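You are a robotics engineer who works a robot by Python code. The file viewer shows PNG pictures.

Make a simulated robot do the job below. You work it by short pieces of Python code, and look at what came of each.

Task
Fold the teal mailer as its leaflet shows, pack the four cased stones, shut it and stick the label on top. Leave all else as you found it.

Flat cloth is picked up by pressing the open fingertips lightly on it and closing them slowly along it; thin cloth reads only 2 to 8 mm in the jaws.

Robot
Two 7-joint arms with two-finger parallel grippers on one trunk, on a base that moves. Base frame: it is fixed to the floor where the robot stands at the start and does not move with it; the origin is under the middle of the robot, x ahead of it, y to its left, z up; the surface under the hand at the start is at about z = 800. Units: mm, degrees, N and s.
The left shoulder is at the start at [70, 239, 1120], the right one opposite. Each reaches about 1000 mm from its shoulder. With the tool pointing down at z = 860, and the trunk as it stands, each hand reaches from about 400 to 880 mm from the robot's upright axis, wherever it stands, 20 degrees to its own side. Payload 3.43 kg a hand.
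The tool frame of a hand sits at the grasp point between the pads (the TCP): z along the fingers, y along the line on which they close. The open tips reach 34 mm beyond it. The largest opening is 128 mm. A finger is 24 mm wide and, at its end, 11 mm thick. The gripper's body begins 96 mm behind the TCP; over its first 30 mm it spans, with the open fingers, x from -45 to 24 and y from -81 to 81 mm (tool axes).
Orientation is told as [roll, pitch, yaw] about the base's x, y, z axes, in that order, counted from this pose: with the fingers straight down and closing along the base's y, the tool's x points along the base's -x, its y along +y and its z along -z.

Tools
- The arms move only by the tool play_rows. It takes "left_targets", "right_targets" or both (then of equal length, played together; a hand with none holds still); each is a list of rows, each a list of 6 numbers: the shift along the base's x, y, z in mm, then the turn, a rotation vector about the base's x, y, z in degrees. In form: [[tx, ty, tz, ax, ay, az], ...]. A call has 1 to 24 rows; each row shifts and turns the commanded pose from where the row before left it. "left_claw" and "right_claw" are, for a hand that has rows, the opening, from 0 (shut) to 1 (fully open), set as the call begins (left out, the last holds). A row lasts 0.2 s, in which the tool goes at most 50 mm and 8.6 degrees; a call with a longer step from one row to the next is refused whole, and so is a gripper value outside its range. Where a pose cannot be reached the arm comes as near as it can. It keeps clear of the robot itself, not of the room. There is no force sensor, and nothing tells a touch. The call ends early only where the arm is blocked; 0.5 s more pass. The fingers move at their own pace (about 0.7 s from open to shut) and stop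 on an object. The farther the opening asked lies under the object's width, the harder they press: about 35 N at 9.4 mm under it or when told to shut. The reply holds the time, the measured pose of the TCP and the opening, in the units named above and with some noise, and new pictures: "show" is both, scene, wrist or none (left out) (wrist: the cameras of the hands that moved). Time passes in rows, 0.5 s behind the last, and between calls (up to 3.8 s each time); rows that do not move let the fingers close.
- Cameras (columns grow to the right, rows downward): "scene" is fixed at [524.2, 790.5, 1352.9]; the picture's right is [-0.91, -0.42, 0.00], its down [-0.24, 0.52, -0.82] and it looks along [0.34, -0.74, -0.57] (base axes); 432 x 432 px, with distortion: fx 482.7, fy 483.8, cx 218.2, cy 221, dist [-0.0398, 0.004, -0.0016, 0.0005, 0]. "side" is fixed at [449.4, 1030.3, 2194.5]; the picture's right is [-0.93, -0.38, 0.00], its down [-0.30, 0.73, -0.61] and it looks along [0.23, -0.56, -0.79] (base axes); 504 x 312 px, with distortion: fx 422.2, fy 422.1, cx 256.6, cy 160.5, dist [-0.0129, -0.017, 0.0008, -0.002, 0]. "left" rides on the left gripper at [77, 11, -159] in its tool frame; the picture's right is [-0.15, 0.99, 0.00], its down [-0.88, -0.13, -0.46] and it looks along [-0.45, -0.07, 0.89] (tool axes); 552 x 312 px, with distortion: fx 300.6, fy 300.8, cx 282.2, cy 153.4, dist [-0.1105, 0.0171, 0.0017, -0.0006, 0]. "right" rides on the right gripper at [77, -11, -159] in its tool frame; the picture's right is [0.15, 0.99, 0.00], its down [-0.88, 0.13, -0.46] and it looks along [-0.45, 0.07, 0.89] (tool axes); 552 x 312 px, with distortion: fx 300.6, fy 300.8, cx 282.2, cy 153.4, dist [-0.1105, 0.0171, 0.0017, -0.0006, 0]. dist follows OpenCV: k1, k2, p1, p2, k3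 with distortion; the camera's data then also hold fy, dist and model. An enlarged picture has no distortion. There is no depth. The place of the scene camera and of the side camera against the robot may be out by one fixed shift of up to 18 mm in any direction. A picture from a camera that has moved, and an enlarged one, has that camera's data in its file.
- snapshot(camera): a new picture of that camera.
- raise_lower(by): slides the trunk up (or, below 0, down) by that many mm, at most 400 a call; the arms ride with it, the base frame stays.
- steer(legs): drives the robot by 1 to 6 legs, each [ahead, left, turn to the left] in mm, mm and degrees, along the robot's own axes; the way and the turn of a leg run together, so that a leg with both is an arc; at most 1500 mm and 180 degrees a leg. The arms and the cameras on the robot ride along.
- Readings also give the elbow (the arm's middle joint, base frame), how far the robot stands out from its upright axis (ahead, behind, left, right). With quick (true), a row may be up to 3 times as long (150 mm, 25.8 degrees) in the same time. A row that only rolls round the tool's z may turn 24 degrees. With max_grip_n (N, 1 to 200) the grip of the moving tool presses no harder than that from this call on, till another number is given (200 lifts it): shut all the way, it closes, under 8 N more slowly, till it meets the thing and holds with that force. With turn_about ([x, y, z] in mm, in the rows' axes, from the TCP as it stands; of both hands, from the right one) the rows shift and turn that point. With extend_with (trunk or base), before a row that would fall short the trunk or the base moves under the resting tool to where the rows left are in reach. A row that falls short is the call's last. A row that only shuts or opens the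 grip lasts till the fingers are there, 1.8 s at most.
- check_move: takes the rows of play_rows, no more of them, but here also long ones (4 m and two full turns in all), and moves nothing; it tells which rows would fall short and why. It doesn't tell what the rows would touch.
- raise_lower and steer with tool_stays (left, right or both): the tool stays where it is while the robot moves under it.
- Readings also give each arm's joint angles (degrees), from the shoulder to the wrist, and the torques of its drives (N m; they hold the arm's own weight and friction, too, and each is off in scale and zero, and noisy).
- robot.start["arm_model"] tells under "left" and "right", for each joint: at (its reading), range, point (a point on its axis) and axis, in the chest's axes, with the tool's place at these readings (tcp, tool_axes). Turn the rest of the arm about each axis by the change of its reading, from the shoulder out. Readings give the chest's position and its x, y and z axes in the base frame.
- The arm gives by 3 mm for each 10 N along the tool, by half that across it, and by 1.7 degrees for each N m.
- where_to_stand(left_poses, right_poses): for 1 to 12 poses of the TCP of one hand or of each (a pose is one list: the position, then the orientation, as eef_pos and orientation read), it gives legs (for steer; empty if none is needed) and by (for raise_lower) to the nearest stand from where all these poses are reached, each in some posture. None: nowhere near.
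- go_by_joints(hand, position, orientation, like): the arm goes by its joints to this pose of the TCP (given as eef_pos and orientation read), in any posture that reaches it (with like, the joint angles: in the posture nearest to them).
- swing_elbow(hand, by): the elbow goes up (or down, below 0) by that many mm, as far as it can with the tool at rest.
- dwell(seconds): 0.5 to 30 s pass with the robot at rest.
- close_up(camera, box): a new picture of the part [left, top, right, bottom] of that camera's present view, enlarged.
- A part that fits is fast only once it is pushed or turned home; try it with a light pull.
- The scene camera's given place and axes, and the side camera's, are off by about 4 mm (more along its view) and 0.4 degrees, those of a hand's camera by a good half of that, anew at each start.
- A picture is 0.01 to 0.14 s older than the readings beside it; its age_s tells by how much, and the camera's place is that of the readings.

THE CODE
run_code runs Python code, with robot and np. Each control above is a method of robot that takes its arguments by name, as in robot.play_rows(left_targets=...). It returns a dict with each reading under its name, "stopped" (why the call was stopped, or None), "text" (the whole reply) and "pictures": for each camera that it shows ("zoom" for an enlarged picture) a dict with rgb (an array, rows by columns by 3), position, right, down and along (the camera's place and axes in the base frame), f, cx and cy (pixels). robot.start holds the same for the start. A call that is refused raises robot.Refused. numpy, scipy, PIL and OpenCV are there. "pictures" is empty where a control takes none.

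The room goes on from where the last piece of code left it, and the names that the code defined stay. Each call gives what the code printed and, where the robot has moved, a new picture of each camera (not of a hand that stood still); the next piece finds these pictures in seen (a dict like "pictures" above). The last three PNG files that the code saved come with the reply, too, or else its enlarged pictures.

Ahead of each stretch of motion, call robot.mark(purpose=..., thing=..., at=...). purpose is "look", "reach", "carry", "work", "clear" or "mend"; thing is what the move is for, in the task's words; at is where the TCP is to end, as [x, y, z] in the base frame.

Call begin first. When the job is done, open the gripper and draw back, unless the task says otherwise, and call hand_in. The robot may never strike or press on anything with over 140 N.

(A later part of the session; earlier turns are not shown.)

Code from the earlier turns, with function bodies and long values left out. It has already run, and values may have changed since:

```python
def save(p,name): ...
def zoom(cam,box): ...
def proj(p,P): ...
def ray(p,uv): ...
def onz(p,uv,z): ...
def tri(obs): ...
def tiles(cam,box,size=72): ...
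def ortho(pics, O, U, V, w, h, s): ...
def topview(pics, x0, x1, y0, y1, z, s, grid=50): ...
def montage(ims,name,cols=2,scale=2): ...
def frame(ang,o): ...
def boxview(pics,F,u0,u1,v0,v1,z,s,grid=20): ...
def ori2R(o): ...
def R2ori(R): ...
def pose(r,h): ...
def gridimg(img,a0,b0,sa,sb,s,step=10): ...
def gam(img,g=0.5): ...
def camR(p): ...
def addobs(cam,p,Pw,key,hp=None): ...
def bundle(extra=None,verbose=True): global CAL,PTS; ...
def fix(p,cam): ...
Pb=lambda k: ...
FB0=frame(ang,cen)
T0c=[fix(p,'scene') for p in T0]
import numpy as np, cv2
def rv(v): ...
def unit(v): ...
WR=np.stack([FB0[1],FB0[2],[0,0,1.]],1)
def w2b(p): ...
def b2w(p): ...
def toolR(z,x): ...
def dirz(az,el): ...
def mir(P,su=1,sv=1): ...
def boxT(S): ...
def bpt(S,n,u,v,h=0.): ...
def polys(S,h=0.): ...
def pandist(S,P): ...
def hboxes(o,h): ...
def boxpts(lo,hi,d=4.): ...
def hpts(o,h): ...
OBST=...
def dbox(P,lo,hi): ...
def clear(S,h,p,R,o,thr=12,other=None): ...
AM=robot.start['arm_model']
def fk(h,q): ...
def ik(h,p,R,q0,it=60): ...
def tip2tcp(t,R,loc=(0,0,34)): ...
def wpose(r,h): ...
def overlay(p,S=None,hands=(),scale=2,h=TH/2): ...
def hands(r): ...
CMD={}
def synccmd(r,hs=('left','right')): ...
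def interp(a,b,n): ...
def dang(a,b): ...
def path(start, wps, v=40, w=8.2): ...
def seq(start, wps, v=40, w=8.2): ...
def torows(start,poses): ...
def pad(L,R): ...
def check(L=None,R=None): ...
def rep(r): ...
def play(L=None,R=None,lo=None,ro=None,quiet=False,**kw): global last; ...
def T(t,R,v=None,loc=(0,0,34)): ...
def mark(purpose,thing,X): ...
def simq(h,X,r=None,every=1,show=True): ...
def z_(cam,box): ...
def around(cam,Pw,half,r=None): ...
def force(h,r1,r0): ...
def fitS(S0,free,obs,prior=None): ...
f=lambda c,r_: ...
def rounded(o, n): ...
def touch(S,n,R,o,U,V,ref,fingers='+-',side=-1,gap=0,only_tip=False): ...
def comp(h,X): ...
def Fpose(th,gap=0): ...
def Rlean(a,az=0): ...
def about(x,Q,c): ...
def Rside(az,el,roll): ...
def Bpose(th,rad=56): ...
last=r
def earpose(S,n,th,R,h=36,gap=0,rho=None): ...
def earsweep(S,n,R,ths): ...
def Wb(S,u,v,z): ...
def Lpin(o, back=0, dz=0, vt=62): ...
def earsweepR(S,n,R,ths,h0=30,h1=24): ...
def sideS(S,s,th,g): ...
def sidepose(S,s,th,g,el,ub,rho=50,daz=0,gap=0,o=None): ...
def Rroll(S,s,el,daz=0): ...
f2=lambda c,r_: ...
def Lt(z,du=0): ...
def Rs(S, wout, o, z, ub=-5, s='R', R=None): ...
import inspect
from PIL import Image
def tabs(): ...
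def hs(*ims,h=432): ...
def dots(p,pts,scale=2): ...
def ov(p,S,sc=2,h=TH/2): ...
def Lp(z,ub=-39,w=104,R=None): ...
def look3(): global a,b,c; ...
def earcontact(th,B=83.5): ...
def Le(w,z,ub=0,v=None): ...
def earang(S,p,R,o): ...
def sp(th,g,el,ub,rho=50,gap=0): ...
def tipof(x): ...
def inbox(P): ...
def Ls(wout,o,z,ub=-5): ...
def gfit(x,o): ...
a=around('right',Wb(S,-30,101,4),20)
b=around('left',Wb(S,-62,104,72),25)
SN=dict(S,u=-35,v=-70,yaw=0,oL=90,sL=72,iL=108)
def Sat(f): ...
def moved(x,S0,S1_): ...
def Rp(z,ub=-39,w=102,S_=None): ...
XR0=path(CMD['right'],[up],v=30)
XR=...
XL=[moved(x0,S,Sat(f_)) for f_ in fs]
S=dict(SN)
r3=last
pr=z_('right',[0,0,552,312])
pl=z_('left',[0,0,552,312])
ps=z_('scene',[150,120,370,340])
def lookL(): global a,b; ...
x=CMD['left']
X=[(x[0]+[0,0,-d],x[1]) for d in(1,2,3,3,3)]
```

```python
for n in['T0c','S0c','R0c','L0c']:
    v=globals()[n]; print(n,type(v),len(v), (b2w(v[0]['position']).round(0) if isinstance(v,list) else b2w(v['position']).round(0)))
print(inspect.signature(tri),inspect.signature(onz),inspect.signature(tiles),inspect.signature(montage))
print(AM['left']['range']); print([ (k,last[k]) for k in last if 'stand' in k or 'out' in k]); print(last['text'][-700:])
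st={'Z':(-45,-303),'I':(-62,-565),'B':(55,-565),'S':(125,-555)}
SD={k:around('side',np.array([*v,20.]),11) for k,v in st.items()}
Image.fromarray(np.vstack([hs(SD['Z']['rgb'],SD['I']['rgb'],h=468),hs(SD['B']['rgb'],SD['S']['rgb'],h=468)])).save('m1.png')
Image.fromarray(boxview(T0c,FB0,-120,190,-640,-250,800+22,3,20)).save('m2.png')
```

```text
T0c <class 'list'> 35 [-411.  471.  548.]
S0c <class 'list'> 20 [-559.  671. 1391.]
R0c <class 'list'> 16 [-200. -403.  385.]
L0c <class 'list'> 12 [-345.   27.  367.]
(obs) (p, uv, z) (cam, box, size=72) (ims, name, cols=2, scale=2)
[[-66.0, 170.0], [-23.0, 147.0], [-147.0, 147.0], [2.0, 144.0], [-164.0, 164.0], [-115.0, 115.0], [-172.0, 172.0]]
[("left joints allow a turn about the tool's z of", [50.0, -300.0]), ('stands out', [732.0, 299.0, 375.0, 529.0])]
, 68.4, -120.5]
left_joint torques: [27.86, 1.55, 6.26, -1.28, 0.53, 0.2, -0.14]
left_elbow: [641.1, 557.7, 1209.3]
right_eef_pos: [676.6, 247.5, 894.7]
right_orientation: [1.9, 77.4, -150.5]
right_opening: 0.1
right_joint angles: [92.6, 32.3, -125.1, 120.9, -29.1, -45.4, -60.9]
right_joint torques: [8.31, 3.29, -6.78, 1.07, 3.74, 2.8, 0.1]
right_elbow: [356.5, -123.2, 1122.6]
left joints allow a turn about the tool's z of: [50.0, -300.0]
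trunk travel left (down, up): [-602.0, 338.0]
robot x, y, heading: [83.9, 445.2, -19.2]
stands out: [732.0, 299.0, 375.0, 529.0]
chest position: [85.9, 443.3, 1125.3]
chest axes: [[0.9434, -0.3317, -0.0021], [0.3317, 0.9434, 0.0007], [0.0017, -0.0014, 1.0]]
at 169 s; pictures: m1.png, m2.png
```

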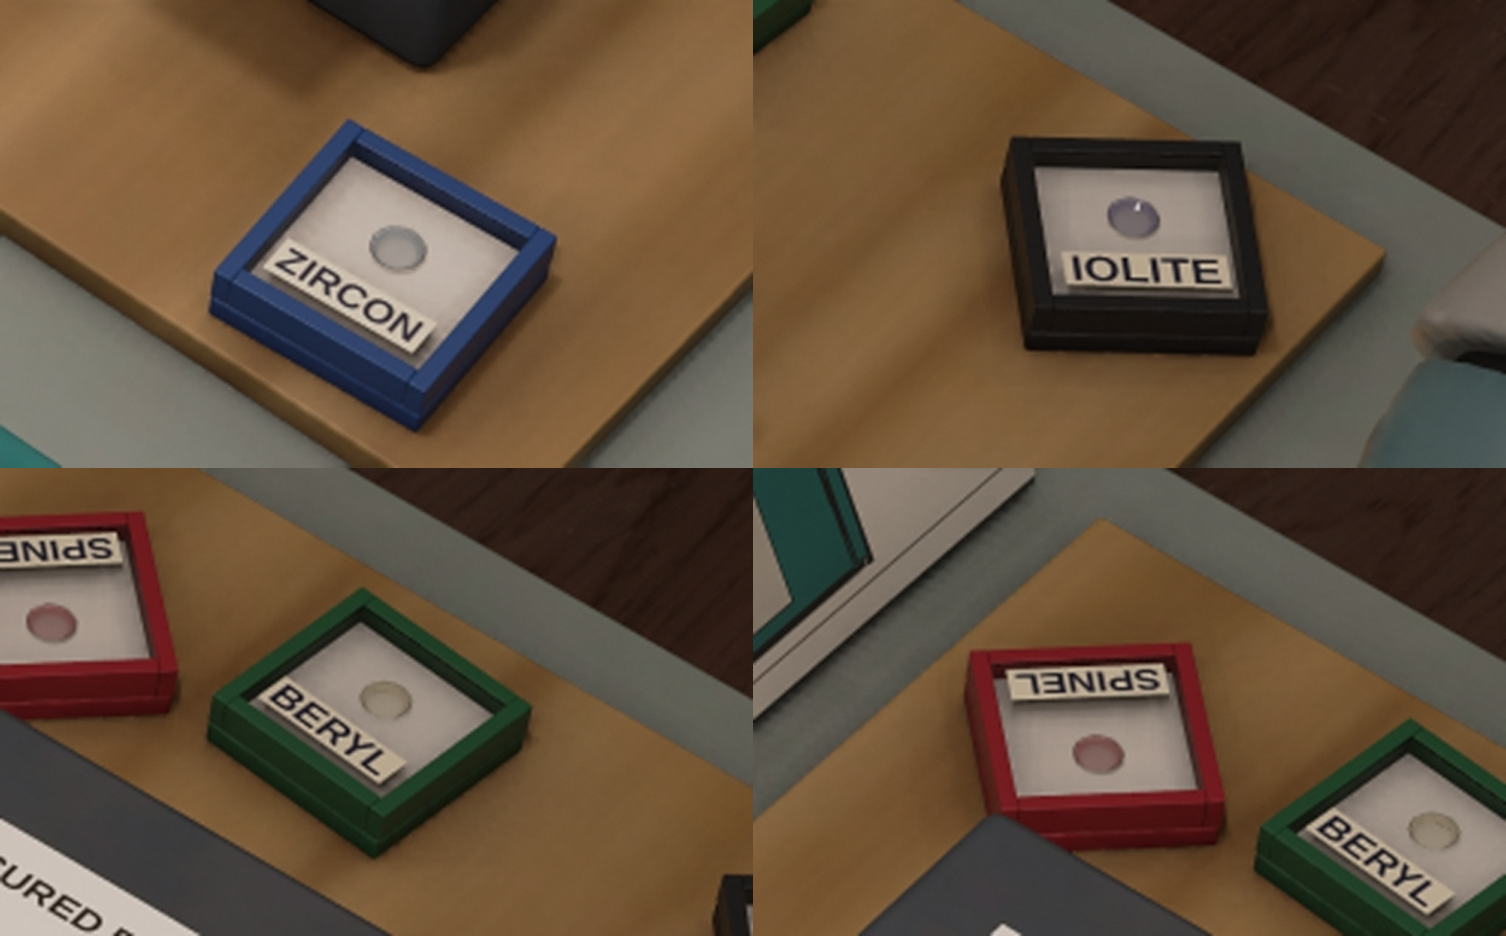

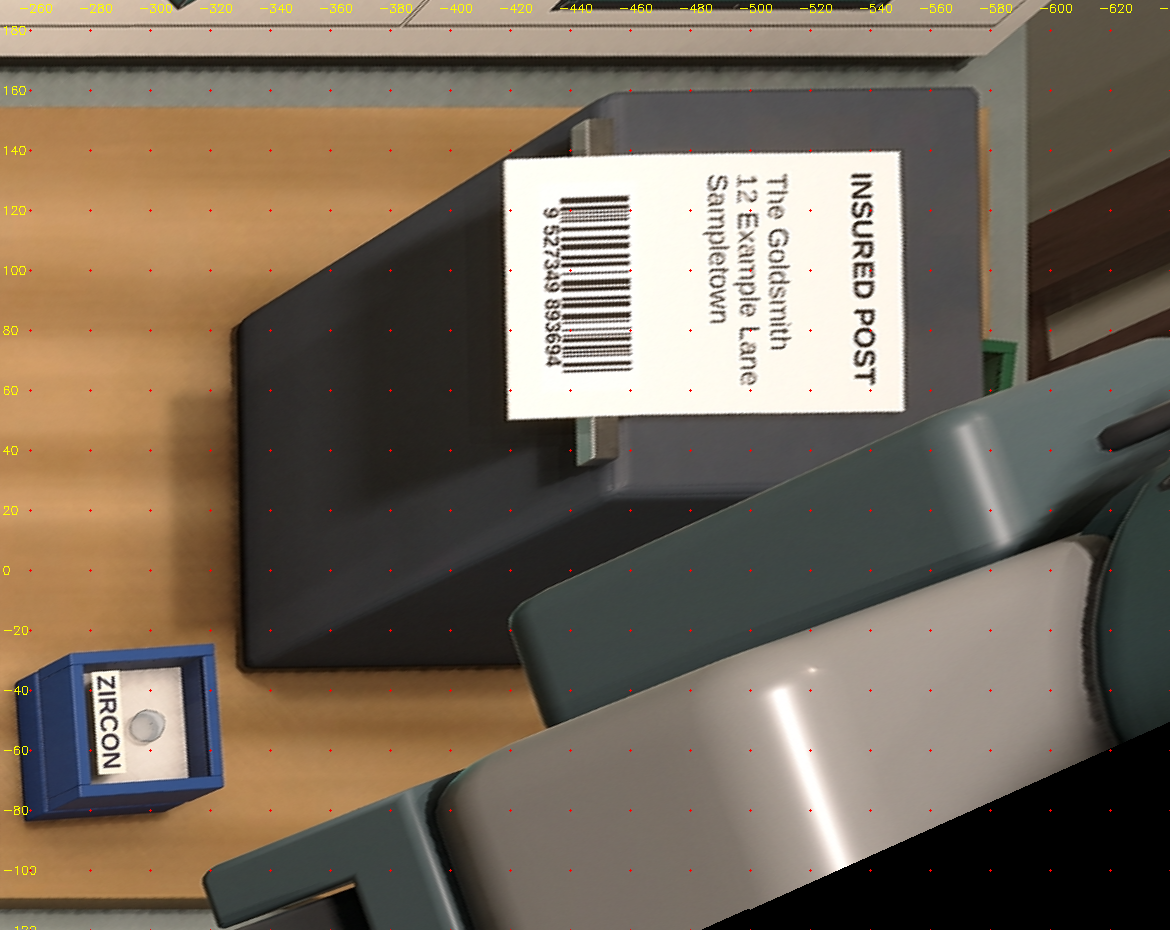

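```python
g15=lambda c,r_:((c+.5)/1.5-.5,(r_+.5)/1.5-.5)
Wd=int(SD['Z']['rgb'].shape[1]*468/SD['Z']['rgb'].shape[0]); print(SD['Z']['rgb'].shape,Wd)
sc=468/SD['Z']['rgb'].shape[0]; g15=lambda c,r_:((c+.5)/sc-.5,(r_+.5)/sc-.5)
C0=b2w(T0c[0]['position'])
def tri2(rays):
    A=sum(np.eye(3)-np.outer(d,d) for c,d in rays); b_=sum((np.eye(3)-np.outer(d,d))@c for c,d in rays); P=np.linalg.solve(A,b_)
    return P,max(np.linalg.norm(np.cross(P-c,d)) for c,d in rays)
def wray(p,uv): return (b2w(p['position']),unit(ray(p,uv)@WR))
def atz(r_,z): c,d=r_; return c+d*(z-c[2])/d[2]
for uv,(c_,r_) in zip([(351,120),(556,237),(421,393),(214,272),(210,311),(415,432)],[(213,645),(223,786),(79,795),(72,654),(17,684),(24,820)]):
    Q=np.array([190-r_/3,-250-c_/3,22]); P,e=tri2([wray(SD['Z'],g15(*uv)),(C0,unit(Q-C0))]); print(P.round(1),round(e,1))
tops={'Z':[(351,120),(556,237),(421,393),(214,272)],'I':[(1011-Wd,137),(1241-Wd,143),(1269-Wd,313),(1030-Wd,309)],'B':[(363,589-468),(532,704-468),(378,821-468),(212,701-468)],'S':[(971-Wd,652-468),(1192-Wd,644-468),(1224-Wd,806-468),(995-Wd,813-468)]}
def sq(P):
    c=P.mean(0); e=[P[(i+1)%4]-P[i] for i in range(4)]; ang=np.degrees(np.angle(sum(np.exp(4j*np.arctan2(x[1],x[0])) for x in e))/4)
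    return c.round(1),[round(np.linalg.norm(x),1) for x in e],round(ang,1)
for k,v in tops.items(): print(k,sq(np.array([atz(wray(SD[k],g15(*uv)),22) for uv in v])))
```

```text
(313, 504, 3) 753
[ -24.9 -321.5   21.7] 0.1
[ -72.2 -324.2   22.1] 0.1
[ -75.3 -275.8   22.4] 0.0
[ -28.4 -272.6   22.9] 0.3
[ -28.  -274.5    8.3] 0.3
[ -74.9 -277.2    8.1] 0.1
Z (array([ -50. , -298.7,   22. ]), [np.float64(47.2), np.float64(48.3), np.float64(47.4), np.float64(48.2)], np.float64(3.5))
I (array([ -62.8, -566.4,   22. ]), [np.float64(48.0), np.float64(47.8), np.float64(49.2), np.float64(48.5)], np.float64(39.5))
B (array([  54.6, -561.7,   22. ]), [np.float64(46.9), np.float64(50.1), np.float64(46.9), np.float64(49.1)], np.float64(-5.7))
S (array([ 124.6, -541.8,   22. ]), [np.float64(48.1), np.float64(48.7), np.float64(49.0), np.float64(48.3)], np.float64(43.9))
at 169 s; pictures: none, as the robot has not moved
```

```python
ST={'Z':(-50,-298.7,3.5),'I':(-62.8,-566.4,39.5),'B':(54.6,-561.7,-5.7),'S':(124.6,-541.8,43.9)}
def RG(yaw,lean=6): return rv([0,0,yaw])@Rlean(lean)
print(RG(0).round(2))
def shifted(dU,dV,dz=0,r=None):
    r=dict(r or last); r['chest position']=np.array(r['chest position'])+WR@np.array([dU,dV,dz]); return r
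def reach(h,x,r,q0):
    C=np.array(r['chest axes']).T; c=np.array(r['chest position']); q,e1,e2,el=ik(h,C.T@(w2b(x[0])-c),C.T@WR@x[1],q0,120); return q.round(0).astype(int).tolist(),round(e1,1),round(e2,1),b2w(C@el+c).round(0).tolist()
q0=[101,23,-111,97,-81,73,-114]
for dU,dV in((20,-200),(50,-180),(70,-150),(70,-200),(40,-260)):
    r=shifted(dU,dV); print('stand',dU,dV)
    for k in 'SB':
        u,v,y=ST[k]
        for yy in([y,y-90] if k=='S' else [y]): print(k,yy,reach('right',T([u,v,11],RG(yy)),r,q0))
    print('box',reach('right',T(Wb(S,31,38,6),RG(0)),r,q0))
    print('Lfront',reach('left',T([-25,28,101],Rside(0,7,0)),r,[90,28,-124,128,-28,-51,-66]))
```

```text
[[-0.99  0.    0.1 ]
 [ 0.    1.    0.  ]
 [-0.1   0.   -0.99]]
stand 20 -200
S 43.9 ([86, 26, -88, 37, -90, 82, -172], np.float64(0.1), np.float64(40.6), [-232.0, -597.0, 297.0])
S -46.1 ([88, 24, -96, 40, -91, 82, -117], np.float64(0.0), np.float64(0.0), [-226.0, -584.0, 310.0])
B -5.7 ([89, 40, -96, 69, -92, 79, -145], np.float64(0.0), np.float64(0.0), [-282.0, -692.0, 316.0])
box ([88, -13, -96, 48, -93, 82, -118], np.float64(0.0), np.float64(0.0), [-222.0, -310.0, 306.0])
Lfront ([55, 51, -84, 130, -23, -78, -89], np.float64(0.0), np.float64(0.0), [-387.0, 352.0, 163.0])
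stand 50 -180
S 43.9 ([86, 33, -88, 51, -90, 82, -172], np.float64(0.1), np.float64(35.0), [-226.0, -630.0, 298.0])
S -46.1 ([89, 31, -97, 53, -92, 81, -111], np.float64(0.0), np.float64(0.0), [-218.0, -615.0, 315.0])
B -5.7 ([89, 45, -96, 76, -93, 79, -143], np.float64(0.0), np.float64(0.0), [-277.0, -703.0, 318.0])
box ([89, -7, -98, 62, -93, 81, -110], np.float64(0.0), np.float64(0.0), [-180.0, -333.0, 316.0])
Lfront ([50, 49, -80, 135, -25, -83, -94], np.float64(0.0), np.float64(0.0), [-362.0, 359.0, 135.0])
stand 70 -150
S 43.9 ([85, 38, -88, 56, -90, 82, -172], np.float64(0.1), np.float64(34.6), [-226.0, -631.0, 298.0])
S -46.1 ([89, 36, -97, 59, -92, 81, -111], np.float64(0.0), np.float64(0.0), [-217.0, -619.0, 317.0])
B -5.7 ([89, 50, -96, 80, -93, 79, -144], np.float64(0.0), np.float64(0.0), [-280.0, -697.0, 318.0])
box ([90, -2, -99, 73, -92, 80, -105], np.float64(0.0), np.float64(0.0), [-154.0, -344.0, 324.0])
Lfront ([44, 43, -75, 137, -28, -87, -101], np.float64(0.0), np.float64(0.0), [-345.0, 360.0, 92.0])
stand 70 -200
S 43.9 ([86, 36, -90, 60, -90, 81, -172], np.float64(0.1), np.float64(28.4), [-216.0, -667.0, 300.0])
S -46.1 ([90, 33, -98, 62, -92, 81, -105], np.float64(0.0), np.float64(0.0), [-205.0, -650.0, 319.0])
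B -5.7 ([90, 47, -97, 83, -93, 79, -138], np.float64(0.0), np.float64(0.0), [-263.0, -729.0, 320.0])
box ([89, -9, -98, 64, -93, 81, -107], np.float64(0.0), np.float64(0.0), [-163.0, -341.0, 316.0])
Lfront ([48, 52, -80, 138, -27, -83, -93], np.float64(0.0), np.float64(0.0), [-363.0, 359.0, 141.0])
stand 40 -260
S 43.9 ([86, 27, -90, 51, -90, 81, -172], np.float64(0.1), np.float64(28.1), [-216.0, -668.0, 299.0])
S -46.1 ([89, 24, -98, 52, -91, 82, -106], np.float64(0.0), np.float64(0.0), [-207.0, -647.0, 316.0])
B -5.7 ([90, 38, -97, 77, -93, 79, -135], np.float64(0.0), np.float64(0.0), [-255.0, -742.0, 320.0])
box ([86, -23, -94, 37, -95, 83, -120], np.float64(0.0), np.float64(0.0), [-229.0, -306.0, 300.0])
Lfront ([55, 61, -85, 133, -25, -72, -84], np.float64(0.0), np.float64(0.0), [-416.0, 337.0, 194.0])
at 169 s; pictures: none, as the robot has not moved
```

```python
S.update(sL=88,iL=92,dL=0,dR=0,lid=0,tuck=0)
def flappose(S,s,beta,r0,d0,back=0):
    sg=1 if s=='L' else -1; Rn,t=boxT(S)['d'+s]; e=Rn[:,0]; n=Rn[:,1]*sg; b_=np.radians(beta)
    z=-(np.sin(b_)*e+np.cos(b_)*n); x=np.cos(b_)*e-np.sin(b_)*n
    if beta>80: x=-x
    R=toolR(z,x); return T(bpt(S,'d'+s,140+r0,sg*(98+d0))-z*back,R)
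FL=(45,60,33); FR=(90,85,38)
rs=shifted(45,-150)
states=[dict(S,dL=a_,dR=a_) for a_ in(0,30,60,93)]+[dict(S,dL=93,dR=93,B=90,lid=l_) for l_ in(0,20,38)]
qL=[100,45,-110,105,-70,55,-30]; qR=[90,20,-100,80,-90,80,-60]
for S3 in states:
    xl=flappose(S3,'L',*FL); xr=flappose(S3,'R',*FR)
    a_=reach('left',xl,rs,qL); b_=reach('right',xr,rs,qR); qL=a_[0]; qR=b_[0]
    print(S3['dL'],S3['lid'],'L',tipof(xl).round(0),a_,[c for c in clear(S3,'left',*xl,3,8,other=('right',*xr,3)) if c[1]!='dL'])
    print('     R',tipof(xr).round(0),b_,[c for c in clear(S3,'right',*xr,3,8) if c[1]!='dR'])
S3=dict(states[-1],tuck=110); xl=flappose(S3,'L',*FL); print(clear(S3,'left',*xl,3,14))
```

```text
0 0 L [ 45.  61. 134.] ([89, 41, -88, 62, -47, 79, -70], np.float64(0.0), np.float64(0.0), [-261.0, 344.0, 322.0]) []
     R [  48. -206.  159.] ([94, 8, -81, 54, -88, 105, -172], np.float64(0.1), np.float64(51.2), [-179.0, -421.0, 365.0]) []
30 0 L [ 29.  57. 135.] ([87, 53, -84, 94, -71, 56, -24], np.float64(0.0), np.float64(0.0), [-325.0, 413.0, 315.0]) []
     R [  29. -201.  161.] ([95, 10, -81, 60, -86, 104, -172], np.float64(0.0), np.float64(16.6), [-180.0, -435.0, 367.0]) []
60 0 L [ 17.  45. 137.] ([88, 54, -85, 113, -109, 58, 36], np.float64(0.0), np.float64(0.0), [-326.0, 414.0, 320.0]) []
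     R [  15. -187.  162.] ([102, 10, -97, 63, -72, 95, -157], np.float64(0.0), np.float64(0.0), [-188.0, -435.0, 414.0]) []
93 0 L [ 12.  26. 137.] ([100, 40, -100, 119, -124, 79, 87], np.float64(0.0), np.float64(0.0), [-260.0, 337.0, 381.0]) []
     R [  10. -166.  162.] ([105, 8, -103, 63, -67, 91, -124], np.float64(0.0), np.float64(0.0), [-191.0, -416.0, 433.0]) []
93 0 L [ -1.  26. 134.] ([99, 41, -101, 125, -133, 81, 93], np.float64(0.0), np.float64(0.0), [-264.0, 343.0, 373.0]) []
     R [  -6. -166.  159.] ([106, 12, -102, 75, -72, 87, -116], np.float64(0.0), np.float64(0.0), [-195.0, -446.0, 440.0]) []
93 20 L [-19.  26. 120.] ([96, 39, -116, 135, -164, 91, 112], np.float64(8.1), np.float64(2.0), [-254.0, 334.0, 350.0]) []
     R [ -33. -166.  141.] ([107, 18, -101, 102, -96, 79, -92], np.float64(0.0), np.float64(0.0), [-204.0, -492.0, 439.0]) []
93 38 L [-31.  26. 101.] ([107, 12, -147, 135, -164, 108, 157], np.float64(16.8), np.float64(10.2), [-194.0, 156.0, 426.0]) []
     R [ -50. -166.  118.] ([106, 17, -107, 119, -120, 81, -69], np.float64(0.0), np.float64(0.0), [-201.0, -489.0, 430.0]) []
[('tip+', 'tuck', 5.5), ('tip+', 'dL', 0.1), ('fin+', 'tuck', 0.4), ('fin+', 'dL', 0.1), ('tip-', 'tuck', 11.1), ('tip-', 'dL', 0.1), ('tip-', 'oL', 12.1), ('tip-', 'sL', 12.1), ('tip-', 'iL', 12.1), ('fin-', 'tuck', 10.4), ('fin-', 'dL', 0.1)]
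at 169 s; pictures: none, as the robot has not moved
```

```python
def lidstates(lidmax): return [dict(S,dL=a_,dR=a_) for a_ in(0,15,30,45,60,75,93)]+[dict(S,dL=93,dR=93,B=90,lid=l_) for l_ in np.linspace(0,lidmax,5)]
def trial(h,X,dU,dV,dz=0):
    X=[(x[0]-[dU,dV,dz],x[1]) for x in X]
    return robot.check_move(**{h+'_targets':torows(CMD[h],X)})['text']
upL=(CMD['left'][0]+[0,0,90],CMD['left'][1])
for dU,dV in((45,-150),(20,-200),(0,-150),(-30,-200)):
    for lm in(38,28):
        X=[(upL[0]+[dU,dV,0],upL[1]),flappose(S,'L',*FL,back=85)]+[flappose(s_,'L',*FL) for s_ in lidstates(lm)]
        print(dU,dV,lm,trial('left',X,dU,dV)[:420].replace('\n',' | '))
```

```text
45 -150 38 left hand would fall short: row 13, 14 (row 13: joint 3, 5 at its end (1 is at the shoulder); short by 12.0 mm and 7.0 degrees; another posture of the arm reaches the last pose; with extend_with the robot looks for a place from which the rows are in reach)
45 -150 28 left hand would fall short: row 14 (row 14: joint 3, 5 at its end (1 is at the shoulder); short by 11.0 mm and 6.0 degrees; another posture of the arm reaches the last pose; with extend_with the robot looks for a place from which the rows are in reach)
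20 -200 38 left hand would fall short: row 13, 14 (row 13: joint 5 at its end (1 is at the shoulder); short by 18.0 mm and 10.0 degrees; another posture of the arm reaches the last pose; with extend_with the robot looks for a place from which the rows are in reach)
20 -200 28 left hand would fall short: row 13, 14 (row 13: joint 5 at its end (1 is at the shoulder); short by 5.0 mm and 3.0 degrees; another posture of the arm reaches the last pose; with extend_with the robot looks for a place from which the rows are in reach)
0 -150 38 left hand would fall short: row 13, 14 (row 13: joint 3, 5 at its end (1 is at the shoulder); short by 12.0 mm and 7.0 degrees; another posture of the arm reaches the last pose; with extend_with the robot looks for a place from which the rows are in reach)
0 -150 28 left hand would fall short: row 14 (row 14: joint 3, 5 at its end (1 is at the shoulder); short by 11.0 mm and 6.0 degrees; another posture of the arm reaches the last pose; with extend_with the robot looks for a place from which the rows are in reach)
-30 -200 38 left hand would fall short: row 2, 3, 13, 14 (row 2: the arm is stretched; short by 72.0 mm and 21.0 degrees; another posture of the arm reaches the last pose; with extend_with the robot looks for a place from which the rows are in reach)
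-30 -200 28 left hand would fall short: row 2, 3, 13, 14 (row 2: the arm is stretched; short by 72.0 mm and 21.0 degrees; another posture of the arm reaches the last pose; with extend_with the robot looks for a place from which the rows are in reach)
at 169 s; pictures: scene, side
```

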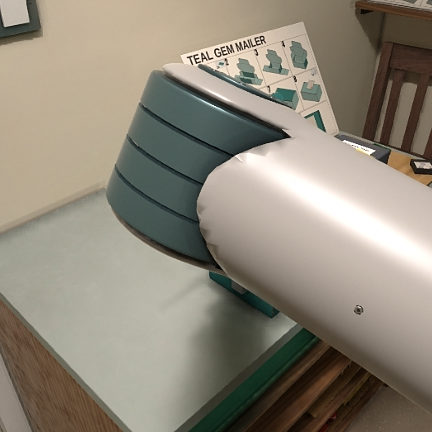

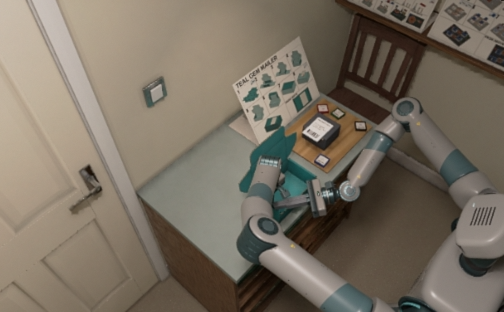

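```python
import re
def short(t):
    m=re.search(r'fall short: row ([\d, ]+)\(row \d+: ([^;]*); short by ([\d.]+) mm',t); return 'ok' if 'every row' in t else (m.groups() if m else t[:100])
for dU,dV in((45,-150),(20,-200)):
  for dz in(-220,-120,0,120):
    for fl,lm in(((45,60,33),38),((52,58,36),32),((55,52,38),27)):
        X=[(upL[0]+[dU,dV,dz],upL[1]),flappose(S,'L',*fl,back=85)]+[flappose(s_,'L',*fl) for s_ in lidstates(lm)]
        print(dU,dV,dz,fl,lm,short(trial('left',X,dU,dV,dz)))
```

```text
45 -150 -220 (45, 60, 33) 38 ok
45 -150 -220 (52, 58, 36) 32 ok
45 -150 -220 (55, 52, 38) 27 ok
45 -150 -120 (45, 60, 33) 38 ('14 ', 'joint 3, 4, 5 at its end (1 is at the shoulder)', '9.0')
45 -150 -120 (52, 58, 36) 32 ok
45 -150 -120 (55, 52, 38) 27 ok
45 -150 0 (45, 60, 33) 38 ('13, 14 ', 'joint 3, 5 at its end (1 is at the shoulder)', '12.0')
45 -150 0 (52, 58, 36) 32 ('14 ', 'joint 3, 5 at its end (1 is at the shoulder)', '8.0')
45 -150 0 (55, 52, 38) 27 ok
45 -150 120 (45, 60, 33) 38 ('12, 13, 14 ', 'joint 3, 5 at its end (1 is at the shoulder)', '13.0')
45 -150 120 (52, 58, 36) 32 ('13, 14 ', 'joint 5 at its end (1 is at the shoulder)', '13.0')
45 -150 120 (55, 52, 38) 27 ('14 ', 'joint 3, 5 at its end (1 is at the shoulder)', '12.0')
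20 -200 -220 (45, 60, 33) 38 ('2, 3 ', 'joint 3, 6 at its end (1 is at the shoulder)', '83.0')
20 -200 -220 (52, 58, 36) 32 ('2, 3 ', 'joint 3, 6 at its end (1 is at the shoulder)', '82.0')
20 -200 -220 (55, 52, 38) 27 ('2, 3 ', 'joint 6 at its end (1 is at the shoulder)', '79.0')
20 -200 -120 (45, 60, 33) 38 ('14 ', 'joint 5 at its end (1 is at the shoulder)', '17.0')
20 -200 -120 (52, 58, 36) 32 ok
20 -200 -120 (55, 52, 38) 27 ok
20 -200 0 (45, 60, 33) 38 ('13, 14 ', 'joint 5 at its end (1 is at the shoulder)', '18.0')
20 -200 0 (52, 58, 36) 32 ('14 ', 'joint 5 at its end (1 is at the shoulder)', '14.0')
20 -200 0 (55, 52, 38) 27 ok
20 -200 120 (45, 60, 33) 38 ('12, 13, 14 ', 'joint 5 at its end (1 is at the shoulder)', '17.0')
20 -200 120 (52, 58, 36) 32 ('13, 14 ', 'joint 5 at its end (1 is at the shoulder)', '16.0')
20 -200 120 (55, 52, 38) 27 ('13, 14 ', 'joint 5 at its end (1 is at the shoulder)', '5.0')
at 169 s; pictures: scene, side
```

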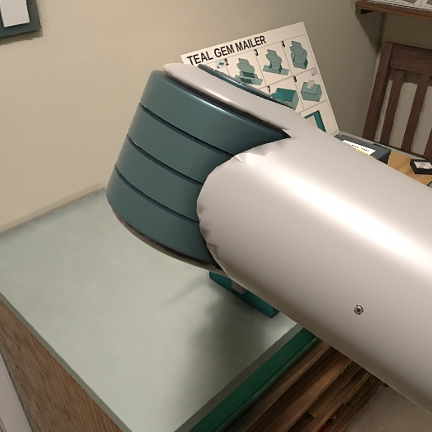

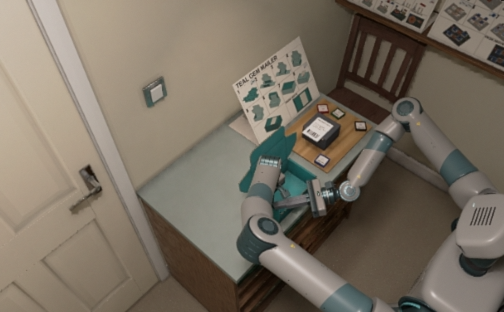

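```python
def flappose(S,s,beta,r0,d0,back=0):
    sg=1 if s=='L' else -1; Rn,t=boxT(S)['d'+s]; e=Rn[:,0]; n=Rn[:,1]*sg; b_=np.radians(beta)
    z=-(np.sin(b_)*e+np.cos(b_)*n); x=np.cos(b_)*e-np.sin(b_)*n
    R=toolR(z,x); return T(bpt(S,'d'+s,140+r0,sg*(98+d0))-z*back,R)
RC=toolR([0,0,-1],[0,1,0])
def hinge(S): return bpt(S,'B',140,0)
def cradle(S3,th,w=-25,rho=48,o=66,gap=0,R=None):
    R=RC if R is None else R
    f_='+' if (R[:,1]@np.array([-1,0,0]))>0 else '-'; sg=1 if f_=='+' else -1
    return touch(dict(S3,tuck=th),'tuck',R,o,270.5+rho,w,(0,sg*(o/2+np.interp(th,[0,57,70],[9,5,0])),33),f_,gap=gap)
upR=(CMD['right'][0]+[-10,-10,40],CMD['right'][1])
for dz in(0,-70,-110):
    dU,dV=45,-150
    pre=[(upR[0]+[dU,dV,dz],upR[1]),T([-50,-200,140],RG(0))]
    X=pre+[T([*ST['I'][:2],11],RG(-50.5)),T(Wb(S,31,38,120),RG(0)),T(Wb(S,31,38,6),RG(0)),T([*ST['B'][:2],130],RG(-5.7)),T([*ST['B'][:2],11],RG(-5.7)),T([*ST['S'][:2],130],RG(-46)),T([*ST['S'][:2],11],RG(-46))]
    print(dz,'stones',short(trial('right',X,dU,dV,dz)))
    for fr in((90,85,38),(75,75,36),(65,70,34)):
        sts=lidstates(33); S3=sts[-1]
        C=[cradle(S3,th) for th in(0,40,80,110)]
        X=pre+[flappose(S,'R',*fr,back=50)]+[flappose(s_,'R',*fr) for s_ in sts[::2]+[S3]]+[flappose(S3,'R',*fr,back=70),(C[0][0]+[0,0,30],RC)]+C+[about(C[-1],rv([0,-a_,0]),hinge(S3)) for a_ in(20,38)]
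        print(dz,fr,short(trial('right',X,dU,dV,dz)))
    for fl,lm in(((52,52,38),33),((55,48,40),33)):
        X=[(upL[0]+[dU,dV,dz],upL[1]),flappose(S,'L',*fl,back=85)]+[flappose(s_,'L',*fl) for s_ in lidstates(lm)]
        print(dz,'left',fl,lm,short(trial('left',X,dU,dV,dz)))
```

```text
0 stones ('4, 5, 6 ', 'the arm would meet the other arm', '190.0')
0 (90, 85, 38) ('3, 4, 5, 6, 7, 8, 9, 10, 11, 12, 13, 14, 15, 16, 17, 18 ', 'the arm would meet the other arm', '125.0')
0 (75, 75, 36) ('3, 4, 5, 6, 7, 8, 9, 10, 11, 12, 13, 14, 15, 16, 17, 18 ', 'the arm would meet the other arm', '121.0')
0 (65, 70, 34) ('3, 4, 5, 6, 7, 8, 9, 10, 11, 12, 13, 14, 15, 16, 17, 18 ', 'the arm would meet the other arm', '119.0')
0 left (52, 52, 38) 33 ('14 ', 'joint 3, 5 at its end (1 is at the shoulder)', '10.0')
0 left (55, 48, 40) 33 ('14 ', 'joint 3, 5 at its end (1 is at the shoulder)', '6.0')
-70 stones ('4, 5, 6 ', 'the arm would meet the other arm', '190.0')
-70 (90, 85, 38) ('7, 8, 9, 10, 11, 12, 13, 14, 15, 16, 17, 18 ', 'the arm would meet the other arm', '7.0')
-70 (75, 75, 36) ('7, 8, 9, 10, 11, 12, 13, 14, 15, 16, 17, 18 ', 'the arm would meet the other arm', '8.0')
-70 (65, 70, 34) ('7, 8, 9, 10, 11, 12, 13, 14, 15, 16, 17, 18 ', 'the arm would meet the other arm', '9.0')
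-70 left (52, 52, 38) 33 ok
-70 left (55, 48, 40) 33 ok
-110 stones ('4, 5, 6 ', 'the arm would meet the other arm', '172.0')
-110 (90, 85, 38) ('7, 8, 9, 10, 11, 12, 13, 14, 15, 16, 17, 18 ', 'the arm would meet the other arm', '2.0')
-110 (75, 75, 36) ('7, 8, 9, 10, 11, 12, 13, 14, 15, 16, 17, 18 ', 'the arm would meet the other arm', '5.0')
-110 (65, 70, 34) ('7, 8, 9, 10, 11, 12, 13, 14, 15, 16, 17, 18 ', 'the arm would meet the other arm', '7.0')
-110 left (52, 52, 38) 33 ok
-110 left (55, 48, 40) 33 ok
at 169 s; pictures: scene, side
```

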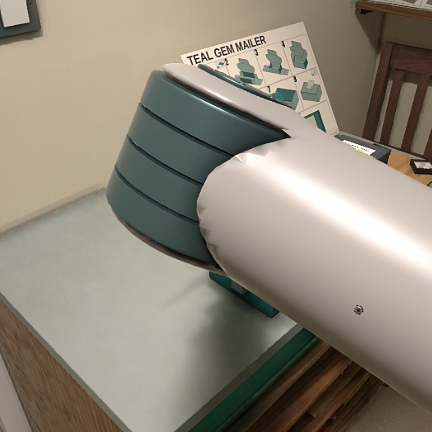

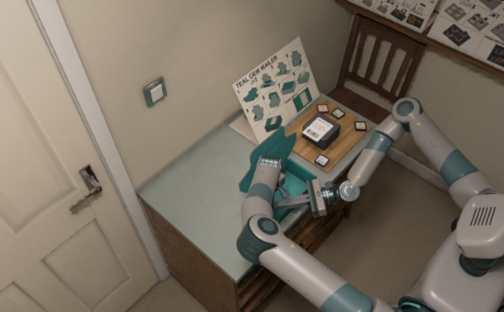

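```python
XL0=path(CMD['left'],[(CMD['left'][0]+[0,0,10],CMD['left'][1],10),(CMD['left'][0]+[0,0,92],CMD['left'][1])],v=30)
XR0=comp('right',[Rp(72,w=103),Rp(88,w=100,ub=-42),Rp(102,w=82,ub=-52),Rp(112,w=55,ub=-60)])
for xl,xr in zip(XL0,XR0): print(clear(None,'right',*xr,0,10,other=('left',*xl,24)))
mark('clear','left side wall of the mailer',XL0)
play(L=XL0+[XL0[-1]],R=XR0,lo=24,max_grip_n=200)
a=around('right',Wb(S,33,101,6),16); b=around('left',Wb(S,0,-101,6),32); pl=z_('left',[0,0,552,312])
Image.fromarray(cv2.resize(gam(a['rgb']),None,fx=2,fy=2,interpolation=cv2.INTER_CUBIC)).save('m1.png');Image.fromarray(cv2.resize(gam(b['rgb']),None,fx=2,fy=2,interpolation=cv2.INTER_CUBIC)).save('m2.png');Image.fromarray(ov(pl,S)).save('m3.png')
```

```text
[('tip+', 'O:fin+', 20.0), ('tip+', 'O:tip-', 14.9), ('tip+', 'O:fin-', 13.8)]
[('tip+', 'O:tip-', 15.6), ('tip+', 'O:fin-', 15.2)]
[]
[]
left tip [-40.9  35.3 115.2] err [-2.3  1.4  0.7] rot [ 0.2 -0.1 -0.1] open 24.6 q [111, 12, -116, 78, -65, 75, -122] elb [-249.  297.  459.]
right tip [-92.3 -12.1 123.2] err [1.1 1.5 0.9] rot [-0.2  0.1  0. ] open 0.1 q [100, 40, -127, 129, -23, -42, -65] elb [-306. -496.  363.]
t 170.5 stopped None chest [-713.    0.  323.]
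at 171 s; pictures: scene, right, left, side, m1.png, m2.png, m3.png
```

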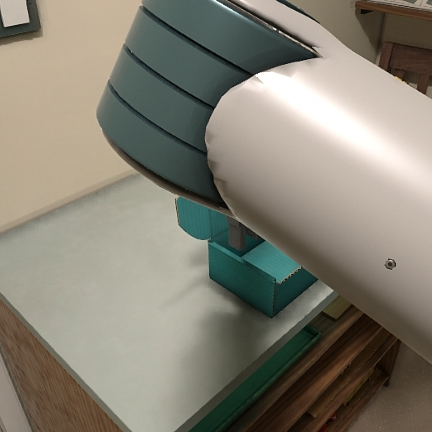

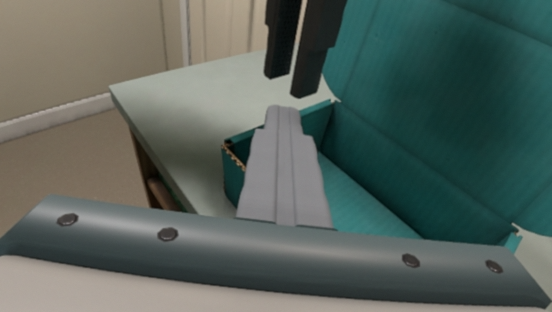

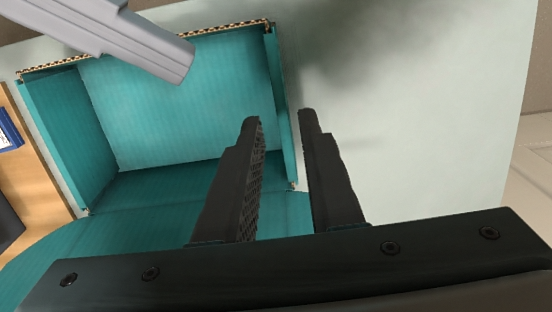

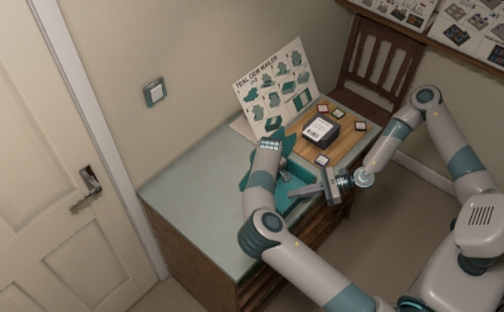

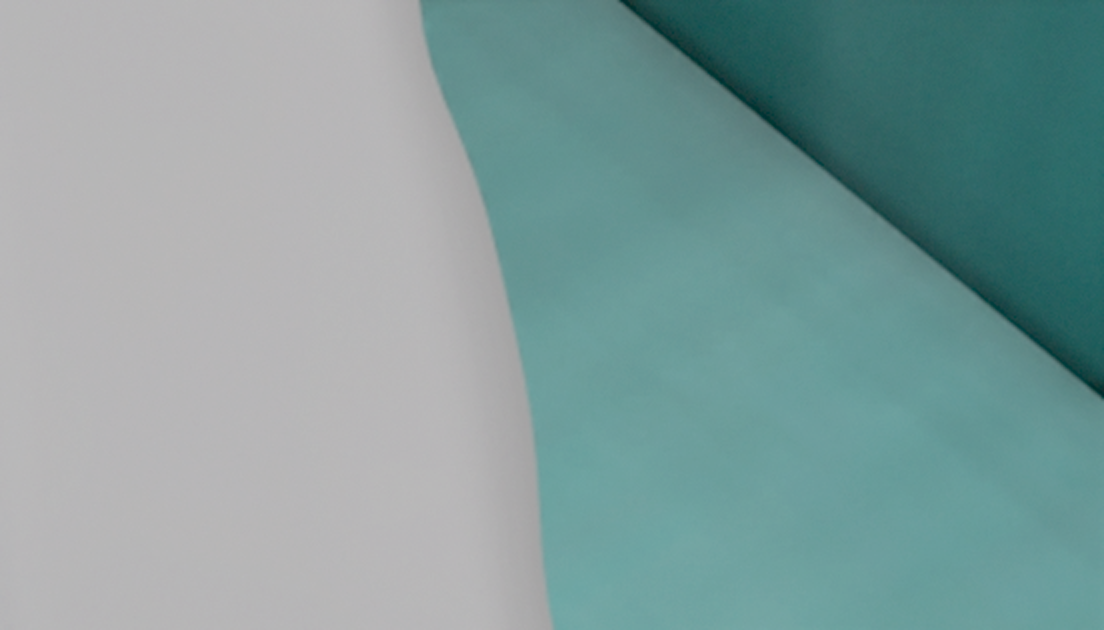

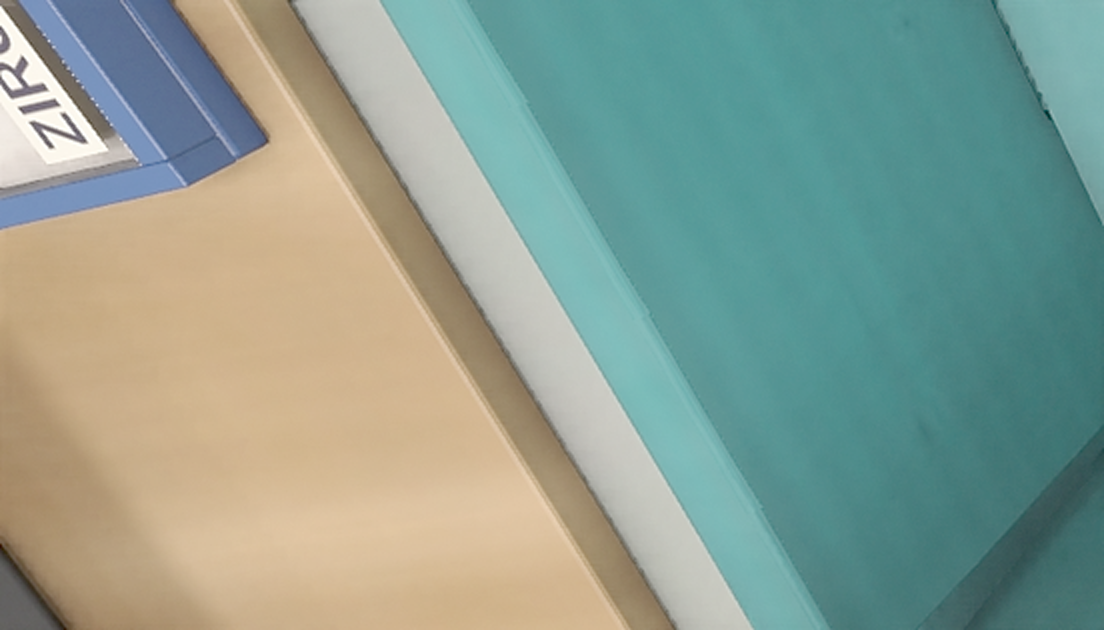

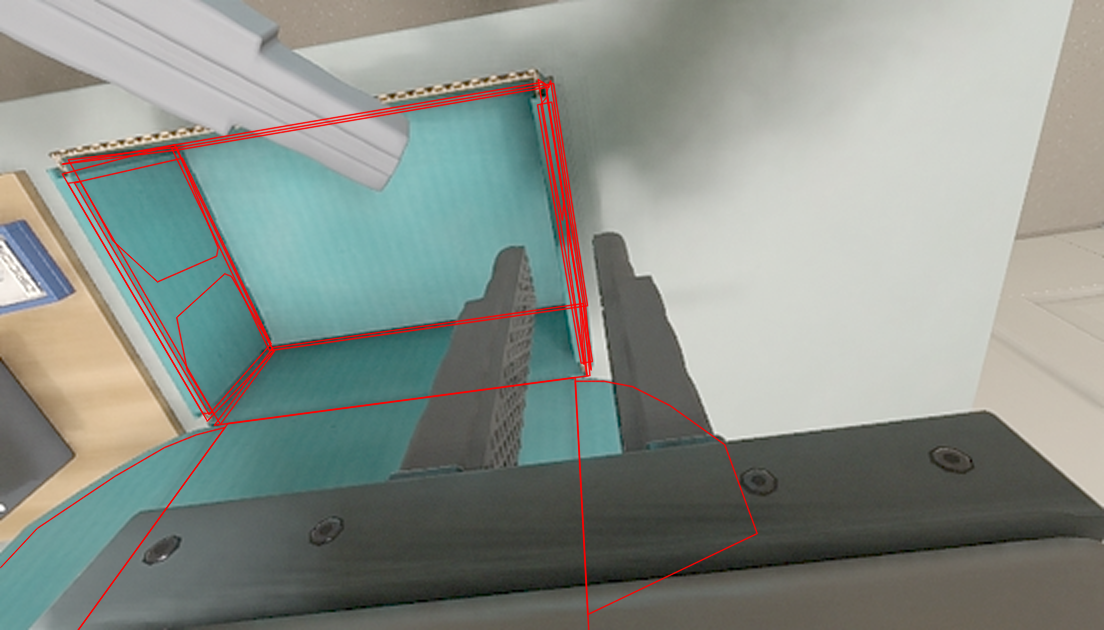

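```python
def around(cam,Pw,half,r=None):
    p=fix(robot.snapshot(camera=cam)['pictures'][cam],cam); u,v=proj(p,w2b(Pw)); H,W=p['rgb'].shape[:2]; hx=half*W/H
    u=np.clip(u,hx,W-hx); v=np.clip(v,half,H-half); return z_(cam,[u-hx,v-half,u+hx,v+half])
OBST['board']=([-98,-610,0],[172,-267,8]); OBST.pop('zirc',None)
FL=(53,50,39)
wl=flappose(S,'L',*FL,back=95); wl=(wl[0]+[-45,150,80],wl[1])
XL=path(CMD['left'],[wl],v=22,w=6)
u,v,y=ST['Z']; g=T([u,v,62],RG(y)); I=interp(CMD['right'],g,20)
XR=path(CMD['right'],comp('right',[T([-85,-150,130],I[10][1]),T([-58,-270,108],I[17][1]),g+(24,)]),v=40,w=8.4)
print(len(XL),len(XR))
for i,x in enumerate(XR):
    xl=XL[min(i,len(XL)-1)]; c_=clear(S,'right',*x,62,12,other=('left',*xl,30))+clear(S,'left',*xl,30,12)
    if c_: print(i,c_)
check(L=XL,R=XR)
```

```text
17 18
left 17 every row is in reach
right 18 every row is in reach
at 171 s; pictures: scene, side
```

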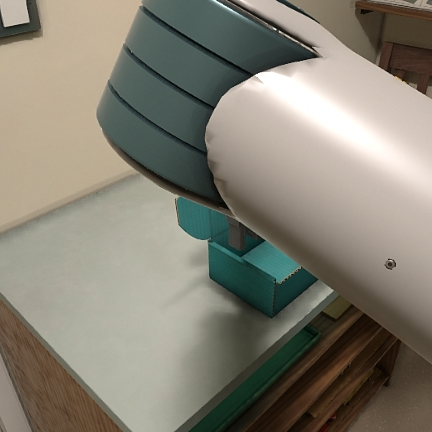

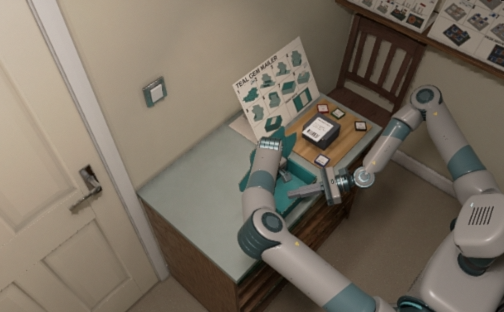

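```python
mark('reach','zircon case',XR)
play(L=XL,R=XR+[XR[-1]],lo=30,ro=64,max_grip_n=200)
def casepts(u,v,y,z=22): return np.array([[u,v,z]])+np.array([[24,24,0],[24,-24,0],[-24,-24,0],[-24,24,0]])@rv([0,0,y]).T
def drawcase(img,p,P,sc=2):
    uv=(proj(p,w2b(P))+.5)*sc-.5; cv2.polylines(img,[(uv*16).astype(np.int32)],True,(255,255,0),1,cv2.LINE_AA,4); return img
pr=z_('right',[0,0,552,312]); ps=z_('scene',[150,110,390,350])
Image.fromarray(drawcase(ov(pr,S),pr,casepts(*ST['Z']))).save('m1.png'); Image.fromarray(ov(ps,S)).save('m2.png')
```

```text
left tip [  6.1 275.1 279.1] err [-0.7  1.  -0.2] rot [-0.1  0.1  0.3] open 29.3 q [114, 36, -115, 51, -32, 91, -75] elb [-312.  470.  459.]
right tip [ -49.6 -297.9   62.8] err [0.9 1.6 2. ] rot [-0.  0.  0.] open 64.5 q [112, 42, -124, 95, -79, 67, -137] elb [-331. -507.  435.]
t 175.4 stopped None chest [-714.    1.  323.]
at 175 s; pictures: scene, right, left, side, m1.png, m2.png
```

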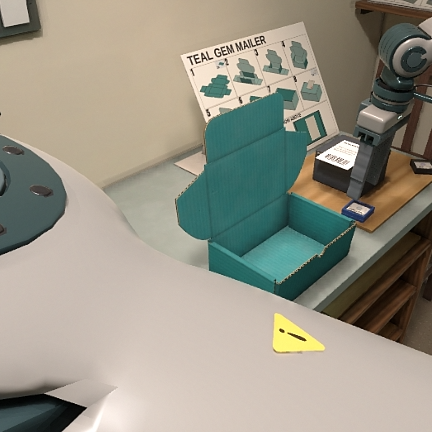

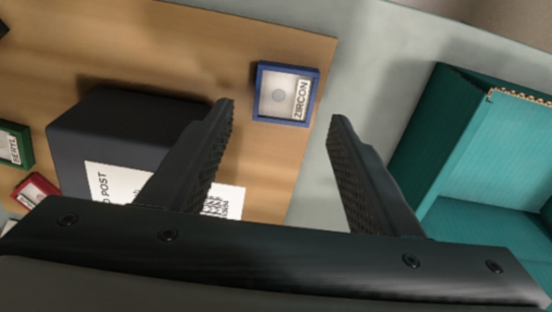

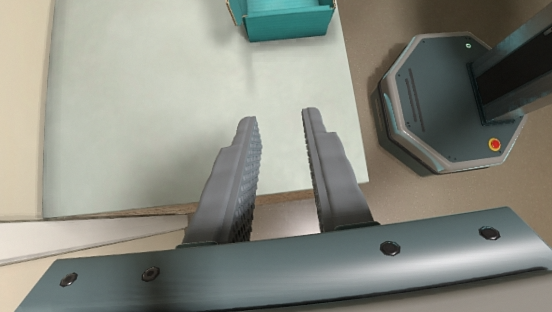

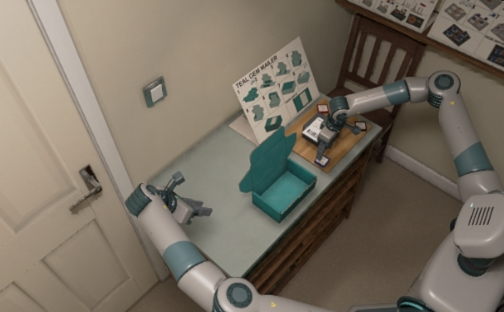

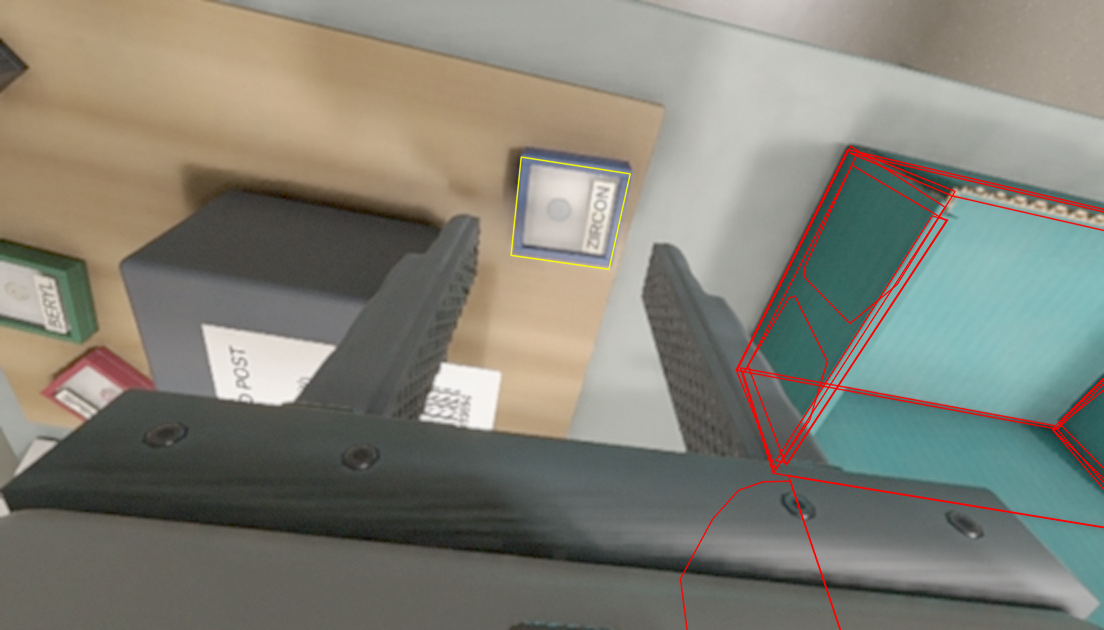

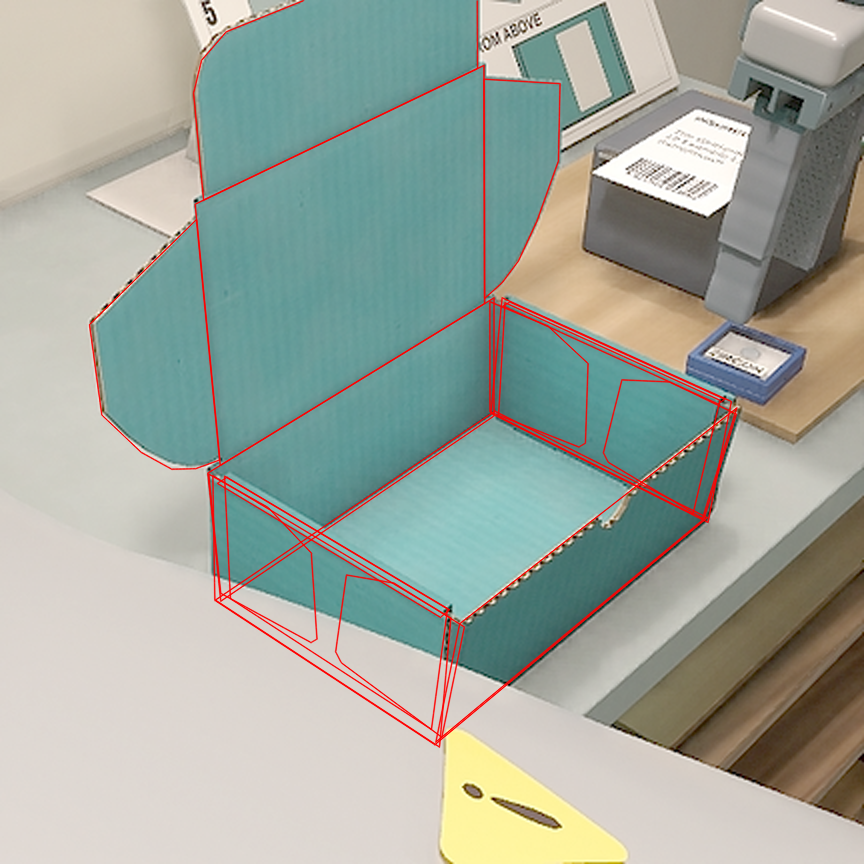

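```python
ZG=11.5; ZP=6.8
SLOT={'Z':(31,38),'I':(31,-38),'B':(-21,38),'S':(-21,-38)}
def casegap(x,S):
    P=boxpts(np.array([-24,-24,-3.5]),np.array([24,24,10.5]),6); yaw=np.degrees(np.arctan2(-x[1][0,1],x[1][1,1]))
    Q=tipof(x)+P@rv([0,0,yaw]).T; out=[(m,round(float(d.min()),1)) for m,d in pandist(S,Q).items() if d.min()<9 and m!='base']
    d=dbox(Q,*OBST['disp']).min()
    if d<15: out.append(('disp',round(float(d),1)))
    return out
def pickpath(k,yaw):
    u,v,y=ST[k]; return path(CMD['right'],comp('right',[T([u,v,24],RG(yaw),24),T([u,v,ZG],RG(yaw),10)]))
def audit(X,o,case=False):
    for i,x in enumerate(X):
        c_=[c for c in clear(S,'right',*x,o,7,other=('left',*CMD['left'],30)) if c[1] not in('base','table','board')]+(casegap(x,S) if case else [])
        if c_: print(i,tipof(x).round(0),c_)
u,v,y=ST['Z']; XP=pickpath('Z',y); ub,w=SLOT['Z']
XCa=path(XP[-1],comp('right',[T([u,v,40],RG(y),20),T([u+5,v+35,100],RG(y*.7)),T(Wb(S,5,-75,108),RG(0)),T(Wb(S,22,0,98),RG(0)),T(Wb(S,ub-2,w-4,55),RG(0),32),T(Wb(S,ub,w,18),RG(0),22),T(Wb(S,ub,w,ZP),RG(0),9)]),v=42)
audit(XP,64); audit(XCa,48,True); check(R=XP+XCa)
mark('reach','zircon case',XP); play(R=XP+[XP[-1]],quiet=True); play(R=[XP[-1]]*2,ro=44)
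```

```text
right 16 every row is in reach
left tip [  5.9 275.1 279.7] err [-0.9  1.   0.4] rot [-0.1  0.1  0.3] open 29.3 q [114, 36, -115, 51, -32, 91, -75] elb [-313.  473.  457.]
right tip [ -48.9 -299.3   11.4] err [1.6 0.2 1.1] rot [ 0. -0.  0.] open 47.1 q [108, 42, -124, 95, -83, 63, -135] elb [-325. -506.  406.]
t 177.3 stopped None chest [-714.    1.  323.]
at 177 s; pictures: scene, right, side
```

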